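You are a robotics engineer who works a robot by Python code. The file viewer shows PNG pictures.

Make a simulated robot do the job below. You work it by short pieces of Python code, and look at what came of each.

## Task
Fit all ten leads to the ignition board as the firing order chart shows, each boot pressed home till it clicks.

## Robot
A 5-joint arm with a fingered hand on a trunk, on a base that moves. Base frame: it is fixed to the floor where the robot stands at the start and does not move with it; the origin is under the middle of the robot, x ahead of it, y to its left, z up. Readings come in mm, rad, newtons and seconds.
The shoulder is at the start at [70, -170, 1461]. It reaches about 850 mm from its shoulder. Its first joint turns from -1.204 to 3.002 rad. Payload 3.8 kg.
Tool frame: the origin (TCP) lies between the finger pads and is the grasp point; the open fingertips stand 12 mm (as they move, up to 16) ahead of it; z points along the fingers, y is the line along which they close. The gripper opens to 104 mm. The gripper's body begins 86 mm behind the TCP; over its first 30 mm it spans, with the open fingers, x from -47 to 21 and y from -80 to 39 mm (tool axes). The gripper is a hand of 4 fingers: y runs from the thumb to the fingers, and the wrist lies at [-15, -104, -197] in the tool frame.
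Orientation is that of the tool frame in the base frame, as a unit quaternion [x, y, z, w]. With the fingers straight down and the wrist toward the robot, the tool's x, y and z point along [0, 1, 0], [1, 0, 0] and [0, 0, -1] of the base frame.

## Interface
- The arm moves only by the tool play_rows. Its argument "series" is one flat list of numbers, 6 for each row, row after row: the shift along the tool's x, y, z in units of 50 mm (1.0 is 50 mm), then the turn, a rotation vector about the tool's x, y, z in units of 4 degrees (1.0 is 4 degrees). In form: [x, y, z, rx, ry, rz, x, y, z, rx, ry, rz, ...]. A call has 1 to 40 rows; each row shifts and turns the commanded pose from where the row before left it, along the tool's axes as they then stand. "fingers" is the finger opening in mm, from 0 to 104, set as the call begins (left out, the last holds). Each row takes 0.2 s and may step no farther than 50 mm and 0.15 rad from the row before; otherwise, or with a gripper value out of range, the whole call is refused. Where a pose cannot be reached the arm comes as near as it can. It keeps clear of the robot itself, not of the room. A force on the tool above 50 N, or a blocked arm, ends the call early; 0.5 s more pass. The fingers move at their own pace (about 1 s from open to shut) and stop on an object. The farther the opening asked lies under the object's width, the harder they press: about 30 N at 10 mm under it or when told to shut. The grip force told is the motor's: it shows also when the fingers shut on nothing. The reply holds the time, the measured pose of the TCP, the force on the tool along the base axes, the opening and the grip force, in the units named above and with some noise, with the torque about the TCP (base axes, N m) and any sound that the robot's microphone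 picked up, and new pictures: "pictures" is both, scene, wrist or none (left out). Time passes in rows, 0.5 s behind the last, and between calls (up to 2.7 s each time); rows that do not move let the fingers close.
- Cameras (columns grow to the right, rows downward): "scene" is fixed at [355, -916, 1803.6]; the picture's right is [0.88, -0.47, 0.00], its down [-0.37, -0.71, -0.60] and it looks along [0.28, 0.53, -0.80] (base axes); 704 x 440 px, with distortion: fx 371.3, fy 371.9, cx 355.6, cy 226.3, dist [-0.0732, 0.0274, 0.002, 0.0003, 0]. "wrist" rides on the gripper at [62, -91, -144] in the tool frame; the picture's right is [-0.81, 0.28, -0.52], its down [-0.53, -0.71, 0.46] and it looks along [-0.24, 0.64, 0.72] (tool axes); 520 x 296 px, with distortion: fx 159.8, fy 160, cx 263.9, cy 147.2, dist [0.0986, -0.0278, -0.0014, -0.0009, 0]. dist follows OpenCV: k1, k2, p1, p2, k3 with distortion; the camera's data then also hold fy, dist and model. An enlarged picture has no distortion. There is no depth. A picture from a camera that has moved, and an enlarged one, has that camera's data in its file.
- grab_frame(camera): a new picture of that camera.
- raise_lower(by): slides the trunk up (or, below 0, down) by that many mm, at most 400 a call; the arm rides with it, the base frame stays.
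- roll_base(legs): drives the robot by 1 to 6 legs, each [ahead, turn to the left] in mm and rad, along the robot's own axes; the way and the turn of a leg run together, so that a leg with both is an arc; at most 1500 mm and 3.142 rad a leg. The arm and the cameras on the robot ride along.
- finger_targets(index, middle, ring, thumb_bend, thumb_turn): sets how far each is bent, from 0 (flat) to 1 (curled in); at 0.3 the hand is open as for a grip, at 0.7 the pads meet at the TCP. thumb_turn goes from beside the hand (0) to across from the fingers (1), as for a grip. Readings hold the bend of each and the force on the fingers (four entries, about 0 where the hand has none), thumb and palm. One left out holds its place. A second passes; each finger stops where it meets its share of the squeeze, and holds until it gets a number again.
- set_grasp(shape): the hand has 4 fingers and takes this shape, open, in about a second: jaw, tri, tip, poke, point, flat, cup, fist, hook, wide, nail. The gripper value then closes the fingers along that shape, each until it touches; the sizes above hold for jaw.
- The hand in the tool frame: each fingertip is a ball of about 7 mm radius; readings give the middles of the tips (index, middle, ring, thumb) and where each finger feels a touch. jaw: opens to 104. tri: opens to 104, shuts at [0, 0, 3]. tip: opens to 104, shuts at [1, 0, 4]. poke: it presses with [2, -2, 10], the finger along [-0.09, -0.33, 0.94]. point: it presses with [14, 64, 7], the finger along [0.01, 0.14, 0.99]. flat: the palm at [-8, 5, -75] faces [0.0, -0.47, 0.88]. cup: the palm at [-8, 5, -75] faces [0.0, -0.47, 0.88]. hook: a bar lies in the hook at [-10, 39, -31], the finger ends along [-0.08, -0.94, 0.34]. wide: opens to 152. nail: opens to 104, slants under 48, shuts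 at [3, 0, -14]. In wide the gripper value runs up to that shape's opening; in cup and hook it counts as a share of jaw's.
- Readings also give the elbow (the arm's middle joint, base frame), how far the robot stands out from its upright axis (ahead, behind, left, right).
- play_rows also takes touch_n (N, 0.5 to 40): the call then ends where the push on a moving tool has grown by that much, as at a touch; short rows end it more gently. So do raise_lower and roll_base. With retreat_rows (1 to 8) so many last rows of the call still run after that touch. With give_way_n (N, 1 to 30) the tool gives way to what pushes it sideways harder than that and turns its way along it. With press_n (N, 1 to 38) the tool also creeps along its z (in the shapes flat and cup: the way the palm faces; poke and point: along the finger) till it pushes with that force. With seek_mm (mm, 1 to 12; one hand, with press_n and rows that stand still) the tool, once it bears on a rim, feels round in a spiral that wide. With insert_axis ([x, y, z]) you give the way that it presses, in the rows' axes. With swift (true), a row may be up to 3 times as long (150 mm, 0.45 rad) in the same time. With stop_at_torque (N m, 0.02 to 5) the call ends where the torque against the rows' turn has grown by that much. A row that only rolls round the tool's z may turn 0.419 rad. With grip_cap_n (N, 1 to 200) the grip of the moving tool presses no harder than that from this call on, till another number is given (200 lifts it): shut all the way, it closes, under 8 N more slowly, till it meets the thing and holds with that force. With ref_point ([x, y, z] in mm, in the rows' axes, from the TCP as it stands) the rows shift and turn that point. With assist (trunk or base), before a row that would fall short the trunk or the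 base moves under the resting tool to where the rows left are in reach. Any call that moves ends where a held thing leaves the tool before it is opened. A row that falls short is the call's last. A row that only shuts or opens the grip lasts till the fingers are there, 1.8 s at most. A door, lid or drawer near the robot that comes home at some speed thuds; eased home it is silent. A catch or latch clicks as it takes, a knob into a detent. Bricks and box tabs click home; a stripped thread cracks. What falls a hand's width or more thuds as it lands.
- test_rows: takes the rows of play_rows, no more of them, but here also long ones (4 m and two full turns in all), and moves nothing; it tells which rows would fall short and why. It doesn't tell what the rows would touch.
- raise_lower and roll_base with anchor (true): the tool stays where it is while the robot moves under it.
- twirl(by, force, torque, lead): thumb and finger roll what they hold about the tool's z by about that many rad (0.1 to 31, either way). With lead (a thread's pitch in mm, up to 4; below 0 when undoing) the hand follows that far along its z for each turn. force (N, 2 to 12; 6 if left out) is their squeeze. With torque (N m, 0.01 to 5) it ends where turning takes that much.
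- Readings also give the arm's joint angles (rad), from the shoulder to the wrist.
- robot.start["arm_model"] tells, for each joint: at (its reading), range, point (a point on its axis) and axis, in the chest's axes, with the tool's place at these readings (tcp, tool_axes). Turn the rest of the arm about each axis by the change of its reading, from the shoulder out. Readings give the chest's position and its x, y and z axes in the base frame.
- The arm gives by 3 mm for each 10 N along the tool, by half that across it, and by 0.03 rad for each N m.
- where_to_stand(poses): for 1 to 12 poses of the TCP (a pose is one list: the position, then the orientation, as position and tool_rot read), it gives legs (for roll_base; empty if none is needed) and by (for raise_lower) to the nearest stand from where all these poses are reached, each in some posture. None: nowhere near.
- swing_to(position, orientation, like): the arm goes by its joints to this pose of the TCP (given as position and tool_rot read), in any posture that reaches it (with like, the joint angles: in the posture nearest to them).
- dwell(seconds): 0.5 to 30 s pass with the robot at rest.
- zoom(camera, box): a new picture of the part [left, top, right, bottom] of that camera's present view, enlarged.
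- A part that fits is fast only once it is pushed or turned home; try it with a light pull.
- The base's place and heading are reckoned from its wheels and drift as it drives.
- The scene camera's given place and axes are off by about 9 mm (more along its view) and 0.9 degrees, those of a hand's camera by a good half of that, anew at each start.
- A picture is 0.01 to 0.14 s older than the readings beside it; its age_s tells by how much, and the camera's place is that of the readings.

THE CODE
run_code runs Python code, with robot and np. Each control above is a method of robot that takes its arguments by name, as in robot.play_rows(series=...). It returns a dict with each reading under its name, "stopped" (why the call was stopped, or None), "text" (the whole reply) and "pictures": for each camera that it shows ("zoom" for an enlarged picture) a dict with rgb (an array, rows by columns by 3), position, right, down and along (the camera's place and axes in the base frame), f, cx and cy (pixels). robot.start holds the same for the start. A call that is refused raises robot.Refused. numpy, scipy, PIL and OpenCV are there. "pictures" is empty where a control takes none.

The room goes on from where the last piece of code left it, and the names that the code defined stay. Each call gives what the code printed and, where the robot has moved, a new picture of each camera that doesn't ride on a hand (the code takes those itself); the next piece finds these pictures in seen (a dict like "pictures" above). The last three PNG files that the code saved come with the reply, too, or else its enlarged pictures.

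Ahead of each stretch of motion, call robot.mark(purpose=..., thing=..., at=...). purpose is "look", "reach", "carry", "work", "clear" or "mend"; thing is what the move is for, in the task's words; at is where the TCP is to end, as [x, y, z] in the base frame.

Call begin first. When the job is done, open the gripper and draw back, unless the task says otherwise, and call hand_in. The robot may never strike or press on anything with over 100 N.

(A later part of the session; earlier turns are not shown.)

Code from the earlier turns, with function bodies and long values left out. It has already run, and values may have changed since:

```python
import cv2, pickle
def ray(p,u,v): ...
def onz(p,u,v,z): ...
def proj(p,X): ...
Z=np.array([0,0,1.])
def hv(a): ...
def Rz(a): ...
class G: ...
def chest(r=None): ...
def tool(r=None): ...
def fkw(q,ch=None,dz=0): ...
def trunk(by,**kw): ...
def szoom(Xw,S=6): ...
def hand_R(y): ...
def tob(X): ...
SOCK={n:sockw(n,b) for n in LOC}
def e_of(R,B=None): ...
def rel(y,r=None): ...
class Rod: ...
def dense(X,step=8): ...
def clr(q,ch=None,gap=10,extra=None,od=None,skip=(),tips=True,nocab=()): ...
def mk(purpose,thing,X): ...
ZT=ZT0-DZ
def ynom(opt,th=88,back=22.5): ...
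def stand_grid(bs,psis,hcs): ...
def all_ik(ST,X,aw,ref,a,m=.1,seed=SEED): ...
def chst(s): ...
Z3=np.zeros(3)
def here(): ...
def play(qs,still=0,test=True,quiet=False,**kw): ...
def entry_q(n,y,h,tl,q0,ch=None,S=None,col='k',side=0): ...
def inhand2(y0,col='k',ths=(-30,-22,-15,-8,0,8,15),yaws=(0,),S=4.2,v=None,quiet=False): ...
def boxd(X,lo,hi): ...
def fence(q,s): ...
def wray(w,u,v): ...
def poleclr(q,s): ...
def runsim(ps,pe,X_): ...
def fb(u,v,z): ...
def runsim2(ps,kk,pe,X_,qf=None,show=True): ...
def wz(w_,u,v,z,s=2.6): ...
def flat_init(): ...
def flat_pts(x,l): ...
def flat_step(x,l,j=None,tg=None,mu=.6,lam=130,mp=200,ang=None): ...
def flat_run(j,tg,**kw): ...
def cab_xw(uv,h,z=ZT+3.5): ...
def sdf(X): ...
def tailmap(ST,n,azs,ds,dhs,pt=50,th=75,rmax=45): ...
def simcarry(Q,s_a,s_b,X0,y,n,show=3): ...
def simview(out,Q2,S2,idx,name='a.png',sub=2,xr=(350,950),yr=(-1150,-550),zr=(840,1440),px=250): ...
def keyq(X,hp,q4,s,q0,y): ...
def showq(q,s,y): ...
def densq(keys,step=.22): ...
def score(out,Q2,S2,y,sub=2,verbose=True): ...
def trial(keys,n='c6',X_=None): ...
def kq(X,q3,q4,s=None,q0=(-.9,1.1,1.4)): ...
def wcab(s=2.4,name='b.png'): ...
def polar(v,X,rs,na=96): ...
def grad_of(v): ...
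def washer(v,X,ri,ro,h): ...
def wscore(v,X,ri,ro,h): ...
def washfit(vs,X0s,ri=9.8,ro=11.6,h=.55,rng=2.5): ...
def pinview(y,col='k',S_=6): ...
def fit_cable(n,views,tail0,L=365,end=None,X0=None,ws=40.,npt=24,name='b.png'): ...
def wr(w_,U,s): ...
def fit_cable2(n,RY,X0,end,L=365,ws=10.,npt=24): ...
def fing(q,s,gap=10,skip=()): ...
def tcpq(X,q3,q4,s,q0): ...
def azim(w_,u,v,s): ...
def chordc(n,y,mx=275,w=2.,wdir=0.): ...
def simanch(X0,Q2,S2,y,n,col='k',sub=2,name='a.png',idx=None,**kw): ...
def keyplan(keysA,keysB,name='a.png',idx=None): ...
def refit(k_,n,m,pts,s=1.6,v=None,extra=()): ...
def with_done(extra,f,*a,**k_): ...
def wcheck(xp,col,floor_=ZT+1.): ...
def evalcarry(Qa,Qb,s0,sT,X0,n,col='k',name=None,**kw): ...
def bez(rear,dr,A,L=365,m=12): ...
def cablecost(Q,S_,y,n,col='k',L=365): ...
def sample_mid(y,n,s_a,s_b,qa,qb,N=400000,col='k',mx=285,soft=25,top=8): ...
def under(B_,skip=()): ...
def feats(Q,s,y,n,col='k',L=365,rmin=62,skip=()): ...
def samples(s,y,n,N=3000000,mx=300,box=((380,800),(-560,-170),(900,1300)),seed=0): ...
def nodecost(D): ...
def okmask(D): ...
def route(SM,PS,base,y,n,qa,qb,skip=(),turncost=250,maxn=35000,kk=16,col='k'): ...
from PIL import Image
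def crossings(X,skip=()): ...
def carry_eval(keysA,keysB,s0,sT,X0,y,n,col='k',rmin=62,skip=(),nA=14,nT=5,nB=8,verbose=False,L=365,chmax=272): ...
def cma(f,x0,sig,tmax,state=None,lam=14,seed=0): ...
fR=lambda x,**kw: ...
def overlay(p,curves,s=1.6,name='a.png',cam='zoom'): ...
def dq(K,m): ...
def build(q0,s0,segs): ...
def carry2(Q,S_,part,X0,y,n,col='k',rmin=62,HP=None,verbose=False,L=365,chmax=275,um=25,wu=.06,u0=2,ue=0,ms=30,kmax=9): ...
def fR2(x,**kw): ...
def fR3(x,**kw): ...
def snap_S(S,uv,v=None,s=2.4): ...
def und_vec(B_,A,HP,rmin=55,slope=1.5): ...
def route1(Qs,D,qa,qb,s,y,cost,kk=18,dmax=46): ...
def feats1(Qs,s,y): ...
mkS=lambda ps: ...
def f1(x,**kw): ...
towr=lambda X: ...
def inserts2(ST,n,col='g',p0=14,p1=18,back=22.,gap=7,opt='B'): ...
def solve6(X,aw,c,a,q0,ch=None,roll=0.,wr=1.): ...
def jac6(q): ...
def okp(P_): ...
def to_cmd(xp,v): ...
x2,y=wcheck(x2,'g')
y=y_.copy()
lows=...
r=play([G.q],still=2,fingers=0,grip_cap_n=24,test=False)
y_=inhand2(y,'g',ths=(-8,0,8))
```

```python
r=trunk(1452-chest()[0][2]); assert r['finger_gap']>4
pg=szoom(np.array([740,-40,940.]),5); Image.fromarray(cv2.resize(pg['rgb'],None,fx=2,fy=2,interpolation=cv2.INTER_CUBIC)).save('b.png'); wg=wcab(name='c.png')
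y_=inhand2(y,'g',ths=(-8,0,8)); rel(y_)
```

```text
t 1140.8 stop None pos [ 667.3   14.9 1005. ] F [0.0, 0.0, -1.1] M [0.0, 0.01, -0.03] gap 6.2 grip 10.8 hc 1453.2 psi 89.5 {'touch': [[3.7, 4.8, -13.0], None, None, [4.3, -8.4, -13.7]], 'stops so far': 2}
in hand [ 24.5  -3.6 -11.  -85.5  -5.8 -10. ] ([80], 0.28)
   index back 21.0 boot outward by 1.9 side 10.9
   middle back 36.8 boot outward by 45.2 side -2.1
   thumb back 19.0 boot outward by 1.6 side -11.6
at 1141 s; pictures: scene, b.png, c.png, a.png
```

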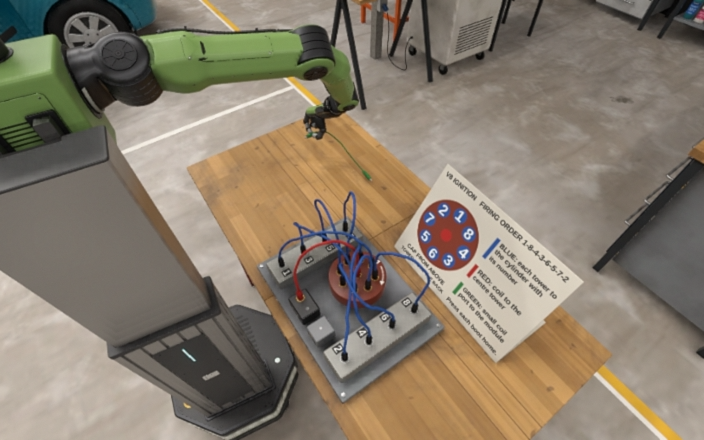

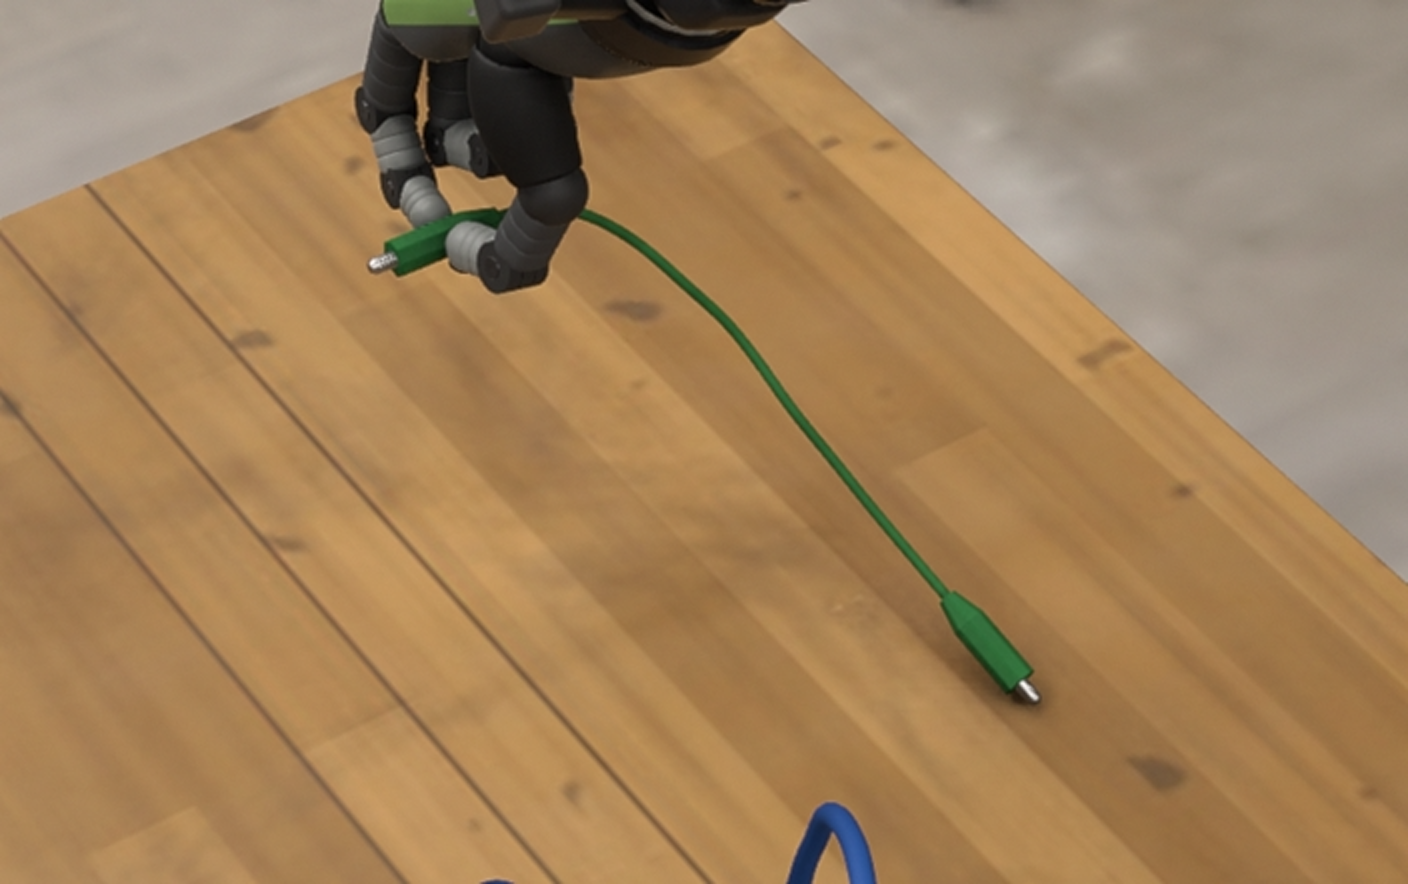

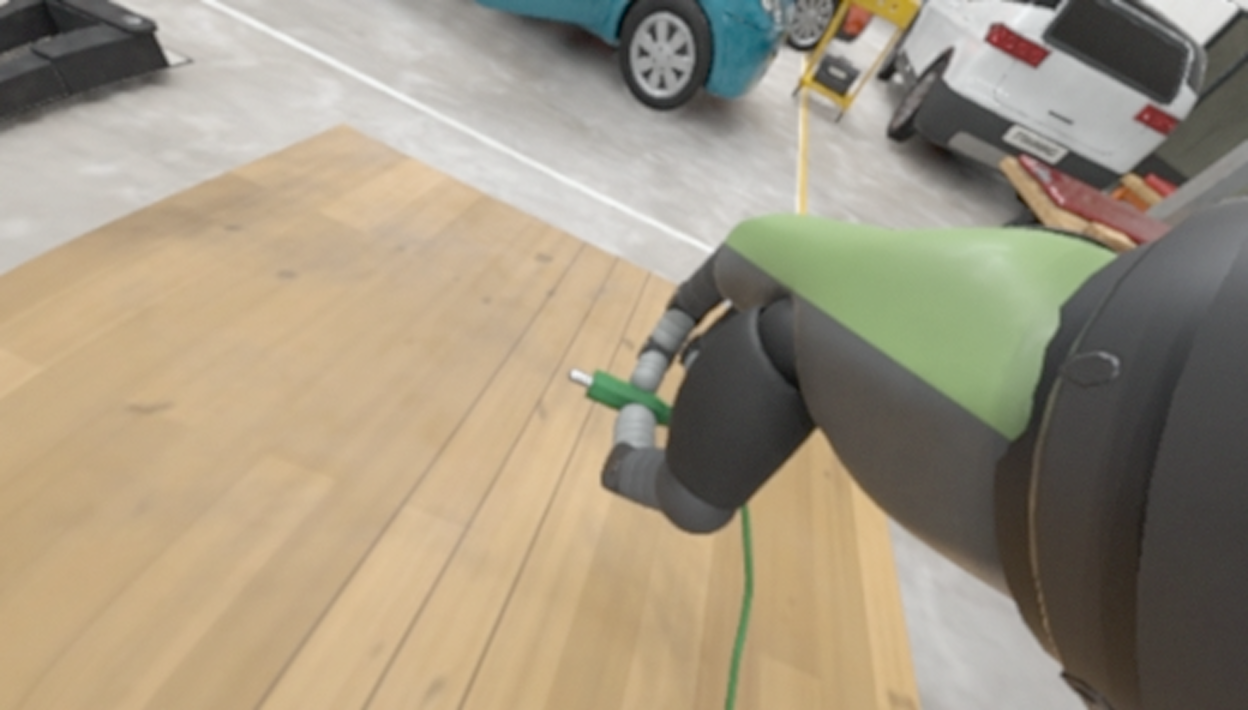

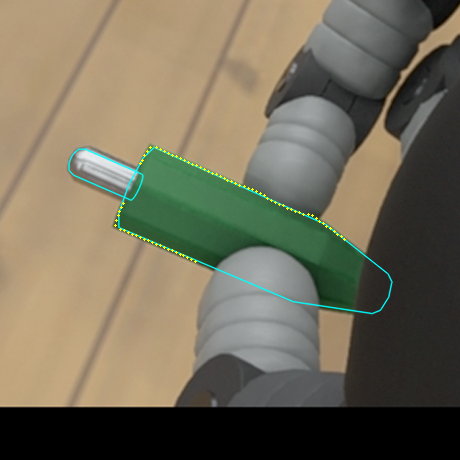

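```python
y=y_.copy(); y[5]=0
pts=np.array([(590,215),(630,238),(680,279),(725,320),(760,365),(795,415),(840,470),(890,530),(943,594),(1020,682),(1036,699)])/2-.25
RYg=[ray(pg,u,w) for u,w in pts]; tip=onz(pg,pts[-1][0]-1,pts[-1][1]-1,ZT+2.); print('tip',tip.round(1))
pm,Rm=tool(); a=hand_R(y)[:,0]; o2w_=lambda X:np.asarray(X)@Rz(G.od[2]/1000).T+[G.od[0],G.od[1],0]
rear=o2w_(pm+Rm@(y[:3]-40.2*a)); dr=-(Rz(G.od[2]/1000)@Rm@a); print(rear.round(1),dr.round(2),(proj(pg,rear[None])*2).round())
rear=rear+(ray(pg,505/2,213/2)[0]+ray(pg,505/2,213/2)[1]*((rear-ray(pg,505/2,213/2)[0])@ray(pg,505/2,213/2)[1])-rear); print(rear.round(1))
def grod(lam,mp,L=215):
    R=Rod(L=L,lam=lam,mp=mp,pin=10,r=1.6,rb=5.6); return R
def fitg(lam,mp,L=215):
    R=grod(lam,mp,L); n=R.n; T=np.array([dr*(1-t)+(tip-rear)/np.linalg.norm(tip-rear)*t*1.5 for t in np.linspace(0,1,n+1)]); R.T=T/np.linalg.norm(T,axis=1)[:,None]
    R.N=np.r_[np.zeros(n+3),5e4]; R.Xp=np.zeros((n+4,3)); R.Xp[-1]=tip; X=R.solve(rear,dr,obst=False,it=1500); D=dense(X,1.); r_=[]
    for o,d in RYg[:-1]: W=D-o; W=W-np.outer(W@d,d); r_.append(np.sqrt((W*W).sum(1).min()))
    return R,X,np.array(r_)
for L_ in (205,215,225):
  for lam,mp in ((50,150),(70,150),(90,150),(110,150),(150,150),(90,400),(120,400),(150,400)):
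    R,X,r_=fitg(lam,mp,L_); print(L_,lam,mp,'rms %.1f'%np.sqrt((r_**2).mean()),r_.round(0),'pitch %.0f'%np.degrees(np.arcsin(-R.T[-1][2])))
```

```text
tip [ 820.4 -130.4  862.1]
[ 695.5   19.8 1014.9] [ 0.96  0.24 -0.17] [[498. 208.]]
[ 697.3   18.  1013.6]
205 50 150 rms 15.8 [11. 15. 18. 21. 21. 19. 17. 14.  9.  1.] pitch 25
205 70 150 rms 9.9 [ 7. 10. 12. 14. 13. 11. 10.  8.  5.  1.] pitch 31
205 90 150 rms 7.1 [ 6.  8.  9. 11.  9.  7.  6.  4.  2.  0.] pitch 35
205 110 150 rms 6.0 [6. 7. 8. 9. 8. 5. 4. 3. 1. 0.] pitch 37
205 150 150 rms 5.2 [5. 7. 7. 8. 7. 4. 3. 2. 1. 0.] pitch 38
205 90 400 rms 7.9 [ 6.  8. 10. 12. 10.  8.  7.  6.  4.  0.] pitch 33
205 120 400 rms 6.0 [6. 7. 8. 9. 8. 5. 4. 3. 2. 0.] pitch 36
205 150 400 rms 5.3 [5. 7. 7. 9. 7. 4. 3. 2. 1. 0.] pitch 38
215 50 150 rms 20.4 [10. 15. 20. 25. 26. 26. 25. 23. 15.  2.] pitch 11
215 70 150 rms 10.7 [ 5.  8. 10. 14. 14. 13. 13. 12.  8.  1.] pitch 19
215 90 150 rms 2.6 [2. 2. 3. 4. 4. 2. 2. 2. 1. 0.] pitch 26
215 110 150 rms 2.4 [1. 0. 1. 1. 2. 4. 4. 3. 2. 1.] pitch 31
215 150 150 rms 5.6 [0. 2. 4. 5. 7. 9. 8. 7. 5. 1.] pitch 36
215 90 400 rms 5.4 [3. 4. 5. 7. 7. 6. 6. 6. 4. 0.] pitch 23
215 120 400 rms 2.3 [1. 0. 1. 1. 2. 4. 4. 3. 2. 1.] pitch 31
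215 150 400 rms 4.9 [0. 2. 4. 4. 6. 8. 7. 6. 4. 1.] pitch 35
225 50 150 rms 24.3 [10. 16. 22. 29. 31. 31. 32. 29. 20.  3.] pitch 2
225 70 150 rms 13.3 [ 5.  8. 11. 16. 17. 17. 18. 16. 11.  2.] pitch 10
225 90 150 rms 2.0 [1. 1. 1. 3. 3. 2. 2. 3. 2. 0.] pitch 18
225 110 150 rms 5.9 [1. 3. 6. 6. 7. 9. 8. 6. 5. 1.] pitch 25
225 150 150 rms 12.0 [ 2.  6. 11. 13. 16. 18. 17. 14.  9.  2.] pitch 32
225 90 400 rms 6.0 [2. 3. 4. 7. 7. 7. 8. 8. 6. 1.] pitch 14
225 120 400 rms 5.7 [1. 3. 6. 6. 7. 9. 8. 6. 4. 1.] pitch 25
225 150 400 rms 10.8 [ 2.  6. 10. 11. 14. 16. 15. 12.  8.  1.] pitch 31
at 1141 s; pictures: none, as the robot has not moved
```

```python
def clampM(R,t0): return 2*R.EI/R.l[0]*np.cross(t0,R.T[0])
for lam,mp in ((97,150),(110,400),(120,700)):
    R,X,r_=fitg(lam,mp); M0=clampM(R,dr); yax=Rz(G.od[2]/1000)@Rm[:,1]; print('model',lam,mp,'rms %.1f'%np.sqrt((r_**2).mean()),'M now %.0f about pinch %.0f'%(np.linalg.norm(M0),M0@yax))
    R.N=None
    for el in (-45,-20,0,30,60,90):
        t0=np.array([np.cos(np.radians(el)),0,np.sin(np.radians(el))]); R2=grod(lam,mp); T=np.array([[np.cos(t),0,np.sin(t)] for t in np.linspace(np.radians(el),-1.3,23)]); R2.T=T; X=R2.solve(np.zeros(3),t0,obst=False,it=1500)
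        print('   leaves at',el,'M %.2f'%(np.linalg.norm(clampM(R2,t0))/abs(M0@yax)),'top',X[:,2].max().round(),'rear',X[R2.n][[0,2]].round(),'tip',X[-1][[0,2]].round(),'pitch %.0f'%np.degrees(np.arcsin(-R2.T[-1][2])))
```

```text
model 97 150 rms 1.1 M now 22598 about pinch 17552
   leaves at -45 M 0.76 top 0.0 rear [  43. -207.] tip [  45. -254.] pitch 88
   leaves at -20 M 1.14 top 0.0 rear [  64. -195.] tip [  67. -243.] pitch 86
   leaves at 0 M 1.40 top 0.0 rear [  80. -183.] tip [  84. -230.] pitch 85
   leaves at 30 M 1.70 top 4.0 rear [  98. -160.] tip [ 104. -207.] pitch 84
   leaves at 60 M 1.87 top 15.0 rear [ 111. -132.] tip [ 118. -179.] pitch 81
   leaves at 90 M 1.90 top 29.0 rear [ 116. -102.] tip [ 126. -148.] pitch 79
model 110 400 rms 1.0 M now 32156 about pinch 24240
   leaves at -45 M 0.88 top 0.0 rear [  37. -208.] tip [  38. -255.] pitch 89
   leaves at -20 M 1.32 top 0.0 rear [  56. -198.] tip [  57. -245.] pitch 88
   leaves at 0 M 1.62 top 0.0 rear [  69. -187.] tip [  71. -234.] pitch 88
   leaves at 30 M 1.98 top 4.0 rear [  85. -167.] tip [  88. -214.] pitch 87
   leaves at 60 M 2.20 top 13.0 rear [  95. -143.] tip [  99. -190.] pitch 86
   leaves at 90 M 2.25 top 25.0 rear [  99. -117.] tip [ 103. -165.] pitch 85
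model 120 700 rms 0.9 M now 41637 about pinch 31000
   leaves at -45 M 0.96 top 0.0 rear [  34. -208.] tip [  35. -256.] pitch 89
   leaves at -20 M 1.44 top 0.0 rear [  51. -199.] tip [  52. -247.] pitch 89
   leaves at 0 M 1.78 top 0.0 rear [  63. -189.] tip [  64. -237.] pitch 89
   leaves at 30 M 2.17 top 3.0 rear [  78. -171.] tip [  79. -218.] pitch 88
   leaves at 60 M 2.42 top 12.0 rear [  87. -149.] tip [  89. -197.] pitch 88
   leaves at 90 M 2.49 top 23.0 rear [  90. -126.] tip [  92. -174.] pitch 87
at 1141 s; pictures: none, as the robot has not moved
```

```python
mk('mend','boot of the green lead',[669,15,854])
r=trunk(1306.-chest()[0][2]); p_,R_=tool(); ft=np.array(G.last['fingertips']); print('tips',(p_+ft[[0,3]]@R_.T).round(1))
y_=inhand2(y,'g',ths=(-8,0,8)); rel(y_); a=hand_R(y_)[:,0]; print('front',(p_+R_@y_[:3]).round(1),'rear',(p_+R_@(y_[:3]-28*a)).round(1))
```

```text
t 1142.9 stop None pos [670.2  15.1 856.3] F [0.7, 0.1, -0.1] M [-0.02, -0.01, -0.03] gap 6.2 grip 10.5 hc 1306.0 psi 89.5 {'touch': [[3.8, 5.4, -13.7], None, None, [3.6, -8.0, -14.4]], 'stops so far': 2}
tips [[667.6  24.2 871.5]
 [671.2   1.8 871.2]]
in hand [ 24.4  -4.  -10.6 -83.7  -6.9 -10.2] ([79], 0.37)
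   index back 21.3 boot outward by 1.6 side 10.9
   middle back 38.1 boot outward by 44.4 side -2.5
   thumb back 18.9 boot outward by 1.4 side -11.5
front [649.9   8.  872.6] rear [676.7  15.4 868.7]
at 1143 s; pictures: scene, a.png
```

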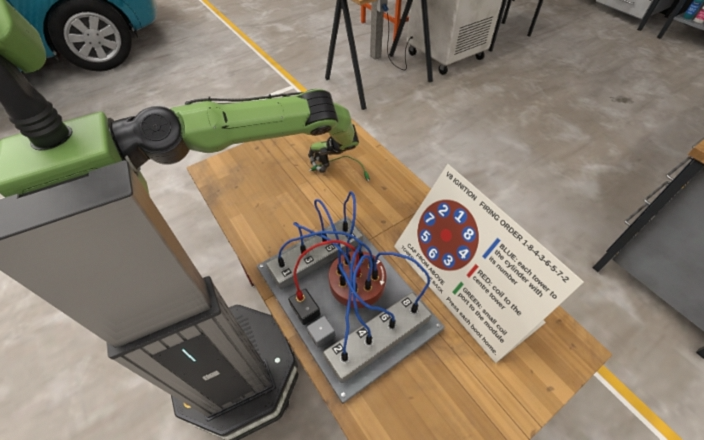

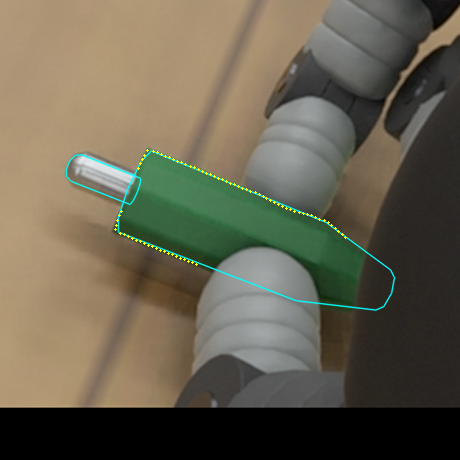

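```python
r=trunk(-3.5); r=play([G.q],still=2,fingers=22,test=False); p_,R_=tool(); ft=np.array(G.last['fingertips']); print('tips',(p_+ft[[0,3]]@R_.T).round(1))
x3=x2.copy(); x3[:2]=(p_+R_@y_[:3])[:2]; x3[3]=195
x2,y=wcheck(x3,'g')
```

```text
t 1143.5 stop None pos [668.8  14.5 854.8] F [0.4, 0.5, -0.6] M [-0.01, -0.02, 0.0] gap 6.2 grip 10.7 hc 1303.6 psi 89.5 {'touch': [[4.3, 5.0, -13.1], None, None, [4.6, -8.0, -14.6]], 'stops so far': 2}
t 1144.6 stop None pos [668.6  14.4 854.9] F [0.1, 0.6, 0.5] M [0.03, -0.01, 0.03] gap 22.8 grip 0.1 hc 1303.6 psi 89.5 {'mean force': [-0.12, -0.01, 0.01], 'stops so far': 2}
tips [[665.6  32.5 868.9]
 [673.1  -5.4 870. ]]
fit [646.64   9.82 867.37 197.55  -0.76  -6.28] sd [0.1 0.2 0.3 0.4 0.5 1.9] shift [] [109] 0.33
[ 23.34  -1.72  -7.36 -76.85  -9.06   0.  ]
   index back 23.4 boot outward by 1.5 side 16.3
   middle back 40.2 boot outward by 38.1 side -8.3
   thumb back 19.1 boot outward by 2.6 side -21.5
at 1145 s; pictures: scene, c.png
```

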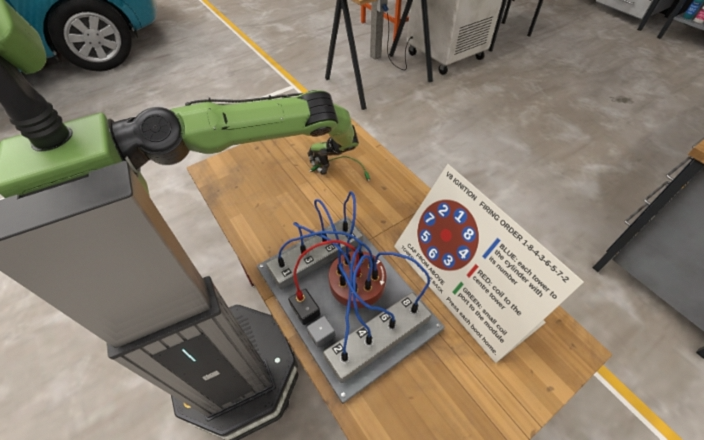

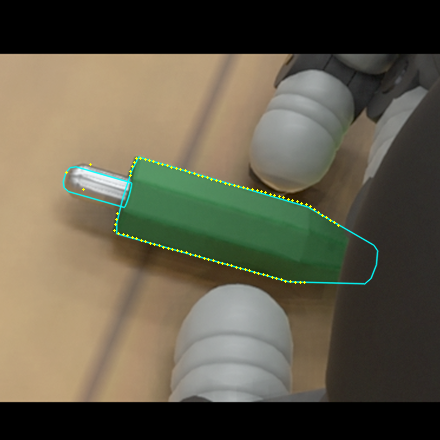

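```python
r=trunk(-1.6)
r=play([G.q],still=5,fingers=0,grip_cap_n=8,test=False); print(r['finger forces'],r['fingertips'])
y_=inhand2(y,'g',ths=(-8,0,8)); rel(y_)
r=play([G.q],still=2,fingers=0,grip_cap_n=26,test=False); print(r['finger forces'],r['fingertips'])
y_=inhand2(y_,'g',ths=(-8,0,8)); rel(y_)
```

```text
t 1146.2 stop None pos [668.6  15.  854. ] F [0.7, 0.4, 0.1] M [-0.04, 0.0, 0.02] gap 22.5 grip 0.0 hc 1302.2 psi 89.5 {'stops so far': 2}
t 1147.9 stop None pos [669.   15.1 852.8] F [0.0, -1.0, 0.4] M [0.03, -0.01, 0.01] gap 8.0 grip 7.9 hc 1302.2 psi 89.5 {'mean force': [0.05, 0.11, 0.22], 'touch': [[2.6, 4.7, -14.1], None, None, [2.8, -8.3, -14.0]], 'stops so far': 2}
[6.7, 0.0, 0.0, 0.0, 6.4, 0.0] [[2.8, 9.2, -14.3], [-7.2, -2.0, -54.3], [-24.5, -7.2, -60.8], [3.1, -12.4, -16.1]]
in hand [ 24.1  -2.9  -6.3 -72.5  -4.3  -9.2] ([87], 0.21)
   index back 23.6 boot outward by 1.3 side 10.4
   middle back 44.2 boot outward by 36.3 side -2.4
   thumb back 22.2 boot outward by 3.1 side -11.1
t 1148.7 stop None pos [668.9  15.2 852.9] F [0.0, 0.5, 0.5] M [-0.02, 0.01, -0.02] gap 5.5 grip 26.1 hc 1302.2 psi 89.5 {'mean force': [0.34, 0.12, 0.61], 'touch': [[1.8, 4.4, -12.6], None, None, [4.7, -7.7, -12.9]], 'stops so far': 2}
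[22.3, 0.0, 0.0, 0.0, 22.2, 0.0] [[4.3, 9.1, -14.7], [-7.9, -2.2, -57.6], [-25.4, -4.8, -65.0], [2.6, -11.7, -16.1]]
in hand [ 24.1  -2.5  -6.3 -74.6  -4.  -11.1] ([88], 0.2)
   index back 22.0 boot outward by 2.8 side 10.1
   middle back 44.3 boot outward by 40.9 side -2.8
   thumb back 22.6 boot outward by 3.7 side -10.8
at 1149 s; pictures: scene, a.png
```

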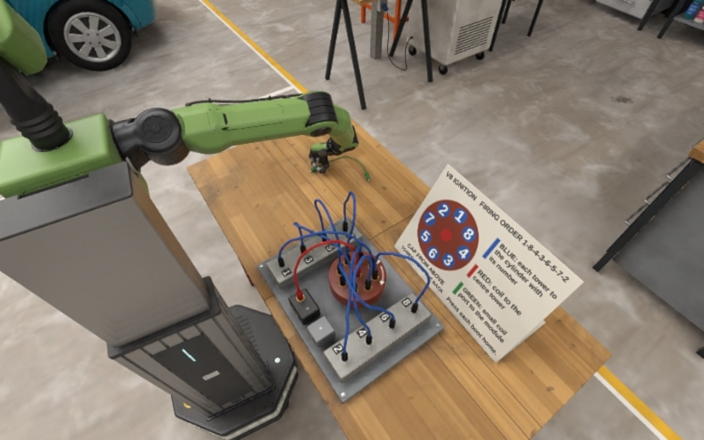

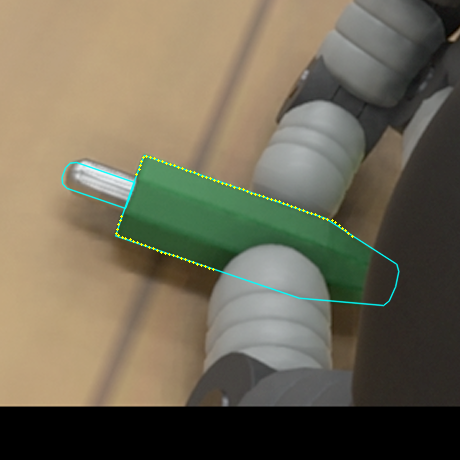

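```python
y=y_.copy(); y[3]=-77; y[:3]=[23.9,-2.8,-7.8]; y[5]=0; a=hand_R(y)[:,0]
sA=here(); sA[3]=1452.; sC=np.r_[sA[:2],54.,1452.]
def lean(q,s):
    p,R=fkw(q,chst(s)); d=-(R@a); gt=R.T@(-Z); gp=gt-a*(gt@a); return 'rear %s az %.0f lean %.0f | hand-frame side %.0f'%((p+R@(y[:3]-40*a)).round(),np.degrees(np.arctan2(d[1],d[0]))%360,np.degrees(np.arccos(d[2])),np.degrees(np.arctan2(gp[1],gp@np.cross(a,[0,1,0]))))
qE,e=entry_q('coilS',y,6,0,[-1.0,.58,.85,1.63,-1.14],ch=chst(sC),S=SOCK['coilS'],col='g'); print(qE.round(2),e,clr(qE,chst(sC),6,od=Z3))
for tl,sd in ((0,0),(8,13),(0,15),(0,30),(10,30),(0,-15)):
    q,e=entry_q('coilS',y,30,tl,qE,ch=chst(sC),S=SOCK['coilS'],col='g',side=sd); print(tl,sd,q.round(2),'e %.0f'%e,lean(q,sC),clr(q,chst(sC),6,od=Z3))
for t in np.linspace(0,1,9): q=G.q*(1-t)+qE*t; print(q.round(2),lean(q,sA*(1-t)+sC*t))
for q4 in (-1.4,-1.7,-2.,-2.4): q=qE.copy(); q[4]=q4; print(q.round(2),lean(q,sC))
```

```text
[-0.94  0.55  0.74  1.71 -1.06] 37.10919989884011 ((6.5, 'idx1', 'boot coil'), (8.9, 'idx1', 'r'))
code793:5: RuntimeWarning: invalid value encountered in arccos
  p,R=fkw(q,chst(s)); d=-(R@a); gt=R.T@(-Z); gp=gt-a*(gt@a); return 'rear %s az %.0f lean %.0f | hand-frame side %.0f'%((p+R@(y[:3]-40*a)).round(),np.degrees(np.arctan2(d[1],d[0]))%360,np.degrees(np.arccos(d[2])),np.degrees(np.arctan2(gp[1],gp@np.cross(a,[0,1,0]))))
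0 0 [-1.04  0.61  0.86  1.69 -1.08] e 42 rear [ 429. -497.  998.] az 303 lean nan | hand-frame side -73 ((14.5, 'idx1', 'boot coil'), (10.4, 'idx1', 'r'))
8 13 [-1.03  0.57  0.85  1.68 -1.36] e 51 rear [ 417. -495.  996.] az 172 lean 15 | hand-frame side 128 ((15.5, 'idx1', 'boot coil'), (15.1, 'idx1', 'r'))
0 15 [-1.15  0.64  1.04  1.48 -1.35] e 56 rear [ 419. -490.  996.] az 146 lean 15 | hand-frame side 97 ((14.4, 'idx1', 'boot coil'), (14.2, 'idx0', 'r'))
0 30 [-1.15  0.6   1.04  1.44 -1.64] e 69 rear [ 407. -488.  992.] az 159 lean 30 | hand-frame side 109 ((17.7, 'idx0', 'boot coil'), (18.5, 'idx0', 'r'))
10 30 [-0.99  0.51  0.79  1.7  -1.65] e 64 rear [ 405. -493.  991.] az 171 lean 31 | hand-frame side 128 ((17.1, 'cam', 'bankR'), (19.0, 'idx1', 'r'))
0 -15 [-0.75  0.52  0.37  2.09 -0.83] e 26 rear [ 435. -508.  996.] az 296 lean 15 | hand-frame side -102 ((20.0, 'idx1', 'boot coil'), (12.9, 'idx1', 'r'))
[-0.97  1.46  1.16  0.69  1.47] rear [ 697.   19. 1016.] az 12 lean 91 | hand-frame side -0
[-0.97  1.34  1.11  0.82  1.16] rear [707. -68. 999.] az 18 lean 86 | hand-frame side -5
[-0.97  1.23  1.06  0.95  0.84] rear [ 702. -152.  984.] az 22 lean 78 | hand-frame side -11
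[-0.96  1.12  1.    1.07  0.52] rear [ 683. -231.  972.] az 25 lean 69 | hand-frame side -16
[-0.96  1.    0.95  1.2   0.21] rear [ 651. -303.  964.] az 26 lean 57 | hand-frame side -20
[-0.96  0.89  0.9   1.33 -0.11] rear [ 608. -366.  959.] az 24 lean 44 | hand-frame side -23
[-0.95  0.78  0.84  1.46 -0.43] rear [ 556. -420.  960.] az 21 lean 30 | hand-frame side -26
[-0.95  0.66  0.79  1.58 -0.74] rear [ 496. -464.  965.] az 16 lean 15 | hand-frame side -28
[-0.94  0.55  0.74  1.71 -1.06] rear [ 429. -497.  974.] az 99 lean nan | hand-frame side -73
[-0.94  0.55  0.74  1.71 -1.4 ] rear [ 430. -496.  982.] az 169 lean 19 | hand-frame side 127
[-0.94  0.55  0.74  1.71 -1.7 ] rear [ 428. -494.  990.] az 170 lean 36 | hand-frame side 126
[-0.94  0.55  0.74  1.71 -2.  ] rear [ 424. -492.  996.] az 172 lean 53 | hand-frame side 124
[-0.94  0.55  0.74  1.71 -2.4 ] rear [ 416. -490. 1002.] az 174 lean 76 | hand-frame side 122
at 1149 s; pictures: none, as the robot has not moved
```

```python
b=here()[:2]; yB=ynom('B',76,22)
for az,rad,zf in ((165,108,815),(190,108,815),(165,125,825),(150,125,825)):
    Xf=np.r_[SOCK['coilS'][:2]+rad*hv(az)[:2],zf]; print('== az',az,Xf.round(),tob(Xf).round())
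    aw=-Z+.08*hv(az); aw/=np.linalg.norm(aw)
    for bb,nm_ in ((b,'here'),(b+[-60,40],'back')):
        ST_=stand_grid([bb],[-10,0,10,20,30,40,50],[1330,1360,1390,1420]); H=all_ik(ST_,Xf,aw,yB[:3],hand_R(yB)[:,0],m=.06)
        for s,L_ in zip(ST_,H):
            for q,Rw in L_:
                h,so=with_done(['coilS'],clr,q,chst(s),22,od=Z3)
                if h[0]>3 and q[1]>.1: print(nm_,s[2:],q.round(2).tolist(),'e %.0f'%e_of(Rw),h,so[0])
```

```text
) 130.0
here [  10. 1360.] [-0.97, 0.47, 1.56, 0.75, -1.13] e -9 (12.7, 'idx1', 'table') 126.6
here [  10. 1390.] [-0.89, 0.38, 1.44, 0.77, -1.16] e -14 (9.8, 'idx1', 'table') 124.1
here [  10. 1420.] [-0.81, 0.31, 1.3, 0.82, -1.18] e -17 (7.7, 'idx1', 'table') 122.3
here [  20. 1360.] [-1.03, 0.52, 1.41, 0.97, -1.11] e 4 (20.7, 'idx1', 'table') 133.1
here [  20. 1390.] [-0.94, 0.43, 1.3, 0.98, -1.13] e -1 (17.4, 'idx1', 'table') 130.4
here [  20. 1420.] [-0.85, 0.36, 1.15, 1.02, -1.15] e -5 (14.8, 'idx1', 'table') 128.3
here [  30. 1360.] [-1.06, 0.51, 1.25, 1.17, -1.12] e 13 (19.3, 'th1', 'table') 137.8
here [  30. 1390.] [-0.97, 0.43, 1.12, 1.19, -1.13] e 8 (22.5, 'th1', 'table') 135.4
here [  30. 1420.] [-0.86, 0.36, 0.96, 1.23, -1.14] e 4 (20.9, 'idx1', 'table') 133.3
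here [  40. 1360.] [-1.07, 0.45, 1.07, 1.36, -1.14] e 21 (14.6, 'th1', 'table') 141.2
here [  40. 1390.] [-0.96, 0.39, 0.91, 1.4, -1.14] e 16 (17.4, 'th1', 'table') 139.2
here [  40. 1420.] [-0.83, 0.33, 0.7, 1.47, -1.14] e 12 (20.1, 'th1', 'table') 137.2
here [  50. 1360.] [-1.04, 0.37, 0.84, 1.56, -1.17] e 26 (10.9, 'th1', 'table') 143.8
here [  50. 1390.] [-0.9, 0.32, 0.61, 1.64, -1.16] e 22 (13.5, 'th1', 'table') 142.0
back [   0. 1330.] [-0.83, 0.58, 1.73, 0.46, -1.02] e -18 (7.4, 'idx1', 'table') 122.0
back [   0. 1360.] [-0.76, 0.46, 1.63, 0.46, -1.08] e -23 (4.4, 'idx1', 'table') 119.3
back [  10. 1330.] [-0.93, 0.74, 1.55, 0.8, -0.95] e 1 (19.1, 'idx1', 'table') 131.8
back [  10. 1360.] [-0.86, 0.62, 1.47, 0.76, -0.99] e -6 (14.5, 'idx1', 'table') 128.1
back [  10. 1390.] [-0.78, 0.51, 1.37, 0.76, -1.03] e -12 (11.1, 'idx1', 'table') 125.2
back [  10. 1420.] [-0.7, 0.43, 1.24, 0.79, -1.07] e -16 (8.5, 'idx1', 'table') 122.9
back [  20. 1330.] [-1.0, 0.78, 1.36, 1.08, -0.96] e 15 (18.4, 'th1', 'table') 138.5
back [  20. 1360.] [-0.92, 0.67, 1.29, 1.04, -0.98] e 7 (22.9, 'idx1', 'table') 134.9
back [  20. 1390.] [-0.84, 0.57, 1.19, 1.02, -1.0] e 1 (19.1, 'idx1', 'table') 131.8
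back [  20. 1420.] [-0.75, 0.49, 1.06, 1.04, -1.03] e -4 (15.9, 'idx1', 'table') 129.2
back [  30. 1330.] [-1.04, 0.74, 1.17, 1.3, -1.0] e 24 (12.7, 'th1', 'table') 142.6
back [  30. 1360.] [-0.95, 0.64, 1.08, 1.28, -1.0] e 17 (17.0, 'th1', 'table') 139.5
back [  30. 1390.] [-0.86, 0.56, 0.97, 1.27, -1.01] e 11 (20.8, 'th1', 'table') 136.7
back [  30. 1420.] [-0.75, 0.48, 0.81, 1.3, -1.02] e 6 (21.9, 'idx1', 'table') 134.1
back [  40. 1330.] [-1.05, 0.65, 0.96, 1.5, -1.04] e 30 (9.0, 'th1', 'table') 145.1
back [  40. 1360.] [-0.95, 0.57, 0.84, 1.5, -1.03] e 24 (12.7, 'th1', 'table') 142.5
back [  40. 1390.] [-0.83, 0.5, 0.68, 1.52, -1.02] e 18 (16.3, 'th1', 'table') 140.0
back [  40. 1420.] [-0.67, 0.43, 0.41, 1.6, -1.02] e 12 (20.2, 'th1', 'table') 137.2
back [  50. 1330.] [-1.01, 0.54, 0.7, 1.71, -1.07] e 33 (6.6, 'th1', 'table') 146.0
back [  50. 1360.] [-0.87, 0.47, 0.49, 1.76, -1.05] e 28 (10.2, 'th1', 'table') 144.3
== az 165 [ 309. -464.  825.] [-228.   51.  825.]
here [   0. 1330.] [-1.01, 0.15, 1.9, 0.41, -1.31] e -32 (6.2, 'idx2', 'table') 123.3
here [   0. 1360.] [-0.94, 0.11, 1.78, 0.47, -1.33] e -33 (4.8, 'idx2', 'table') 122.4
here [  10. 1330.] [-1.09, 0.37, 1.8, 0.62, -1.19] e -12 (19.2, 'idx1', 'table') 133.6
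here [  10. 1360.] [-1.01, 0.28, 1.69, 0.65, -1.22] e -17 (16.4, 'idx1', 'table') 131.2
here [  10. 1390.] [-0.94, 0.22, 1.57, 0.69, -1.24] e -20 (14.6, 'idx1', 'table') 129.6
here [  10. 1420.] [-0.86, 0.18, 1.42, 0.75, -1.26] e -22 (13.3, 'idx1', 'table') 128.4
here [  20. 1360.] [-1.07, 0.38, 1.57, 0.85, -1.18] e -3 (25.1, 'idx1', 'table') 138.1
here [  20. 1390.] [-0.99, 0.3, 1.45, 0.88, -1.19] e -7 (22.5, 'idx1', 'table') 136.2
here [  20. 1420.] [-0.9, 0.25, 1.31, 0.92, -1.21] e -10 (20.6, 'idx1', 'table') 134.7
here [  30. 1390.] [-1.02, 0.33, 1.31, 1.07, -1.18] e 4 (29.4, 'idx1', 'table') 140.9
here [  30. 1420.] [-0.92, 0.27, 1.16, 1.11, -1.19] e 1 (27.3, 'idx1', 'table') 139.8
here [  40. 1390.] [-1.03, 0.31, 1.14, 1.25, -1.18] e 13 (26.6, 'th1', 'table') 142.8
here [  40. 1420.] [-0.92, 0.26, 0.97, 1.31, -1.19] e 10 (28.7, 'th1', 'table') 142.2
here [  50. 1390.] [-1.01, 0.27, 0.94, 1.44, -1.2] e 21 (21.7, 'th1', 'table') 143.2
here [  50. 1420.] [-0.88, 0.23, 0.72, 1.53, -1.2] e 18 (23.5, 'th1', 'table') 143.3
back [   0. 1330.] [-0.88, 0.39, 1.87, 0.34, -1.13] e -24 (12.0, 'idx1', 'table') 127.2
back [   0. 1360.] [-0.82, 0.3, 1.76, 0.38, -1.18] e -28 (8.9, 'idx2', 'table') 125.1
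back [   0. 1390.] [-0.75, 0.24, 1.63, 0.44, -1.21] e -31 (6.8, 'idx2', 'table') 123.7
back [   0. 1420.] [-0.68, 0.19, 1.48, 0.51, -1.24] e -33 (5.3, 'idx2', 'table') 122.7
back [  10. 1330.] [-0.98, 0.63, 1.71, 0.67, -1.01] e -3 (24.8, 'idx1', 'table') 137.9
back [  10. 1360.] [-0.91, 0.5, 1.63, 0.64, -1.06] e -10 (20.4, 'idx1', 'table') 134.6
back [  10. 1390.] [-0.84, 0.4, 1.52, 0.66, -1.1] e -15 (17.4, 'idx1', 'table') 132.1
back [  10. 1420.] [-0.76, 0.33, 1.39, 0.7, -1.13] e -19 (15.3, 'idx1', 'table') 130.2
back [  20. 1330.] [-1.05, 0.71, 1.54, 0.95, -1.01] e 12 (27.2, 'th1', 'table') 142.7
back [  20. 1360.] [-0.98, 0.59, 1.47, 0.91, -1.03] e 5 (29.8, 'idx1', 'table') 141.0
back [  20. 1390.] [-0.9, 0.49, 1.37, 0.91, -1.05] e -1 (26.1, 'idx1', 'table') 138.9
back [  20. 1420.] [-0.82, 0.41, 1.24, 0.93, -1.08] e -6 (23.2, 'idx1', 'table') 136.8
back [  30. 1360.] [-1.02, 0.59, 1.29, 1.15, -1.04] e 16 (25.0, 'th1', 'table') 143.3
back [  30. 1390.] [-0.94, 0.5, 1.19, 1.14, -1.05] e 10 (28.7, 'th1', 'table') 142.2
back [  30. 1420.] [-0.84, 0.43, 1.05, 1.16, -1.06] e 5 (30.1, 'idx1', 'table') 141.1
back [  40. 1360.] [-1.04, 0.55, 1.11, 1.35, -1.07] e 24 (19.8, 'th1', 'table') 143.0
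back [  40. 1390.] [-0.94, 0.47, 0.98, 1.36, -1.07] e 19 (23.2, 'th1', 'table') 143.3
back [  40. 1420.] [-0.83, 0.41, 0.81, 1.4, -1.07] e 14 (26.2, 'th1', 'table') 143.0
back [  50. 1360.] [-1.03, 0.47, 0.88, 1.55, -1.1] e 30 (16.1, 'th1', 'table') 141.9
back [  50. 1390.] [-0.9, 0.41, 0.7, 1.6, -1.09] e 25 (19.1, 'th1', 'table') 142.9
back [  50. 1420.] [-0.73, 0.35, 0.4, 1.7, -1.08] e 20 (22.3, 'th1', 'table') 143.2
== az 150 [ 321. -434.  825.] [-211.   80.  825.]
here [  20. 1360.] [-1.04, 0.28, 1.64, 0.75, -1.21] e -8 (6.2, 'idx1', 'table') 126.8
here [  20. 1390.] [-0.96, 0.22, 1.51, 0.8, -1.22] e -11 (4.3, 'idx1', 'table') 125.0
here [  30. 1360.] [-1.08, 0.34, 1.51, 0.95, -1.18] e 5 (14.3, 'idx1', 'table') 134.4
here [  30. 1390.] [-1.0, 0.28, 1.38, 0.98, -1.19] e 1 (12.0, 'idx1', 'table') 132.2
here [  30. 1420.] [-0.91, 0.23, 1.23, 1.03, -1.2] e -1 (10.2, 'idx1', 'table') 130.5
here [  40. 1390.] [-1.02, 0.29, 1.23, 1.17, -1.19] e 12 (11.4, 'th1', 'table') 134.8
here [  40. 1420.] [-0.92, 0.24, 1.07, 1.22, -1.19] e 9 (13.3, 'th1', 'table') 135.1
here [  50. 1390.] [-1.02, 0.26, 1.06, 1.35, -1.2] e 21 (5.7, 'th1', 'table') 133.6
here [  50. 1420.] [-0.9, 0.22, 0.86, 1.42, -1.2] e 18 (7.5, 'th1', 'table') 134.3
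back [  10. 1330.] [-0.94, 0.49, 1.8, 0.53, -1.06] e -10 (4.8, 'idx1', 'table') 125.4
back [  20. 1330.] [-1.02, 0.64, 1.63, 0.84, -1.02] e 8 (13.7, 'th1', 'table') 135.1
back [  20. 1360.] [-0.95, 0.52, 1.55, 0.81, -1.05] e 1 (11.7, 'idx1', 'table') 131.9
back [  20. 1390.] [-0.88, 0.42, 1.44, 0.81, -1.07] e -4 (8.4, 'idx1', 'table') 128.8
back [  20. 1420.] [-0.8, 0.35, 1.31, 0.85, -1.1] e -8 (5.9, 'idx1', 'table') 126.4
back [  30. 1330.] [-1.08, 0.67, 1.46, 1.08, -1.04] e 21 (5.5, 'th1', 'table') 133.4
back [  30. 1360.] [-1.0, 0.56, 1.38, 1.05, -1.04] e 14 (10.0, 'th1', 'table') 134.7
back [  30. 1390.] [-0.92, 0.47, 1.27, 1.05, -1.06] e 8 (13.7, 'th1', 'table') 135.1
back [  30. 1420.] [-0.83, 0.4, 1.14, 1.08, -1.07] e 4 (13.4, 'idx1', 'table') 133.5
back [  40. 1360.] [-1.03, 0.54, 1.2, 1.27, -1.07] e 23 (3.9, 'th1', 'table') 132.5
back [  40. 1390.] [-0.94, 0.46, 1.08, 1.28, -1.07] e 18 (7.3, 'th1', 'table') 134.2
back [  40. 1420.] [-0.84, 0.4, 0.92, 1.31, -1.07] e 13 (10.3, 'th1', 'table') 134.7
back [  50. 1420.] [-0.79, 0.36, 0.62, 1.57, -1.09] e 21 (5.3, 'th1', 'table') 133.3
at 1149 s; pictures: none, as the robot has not moved
```

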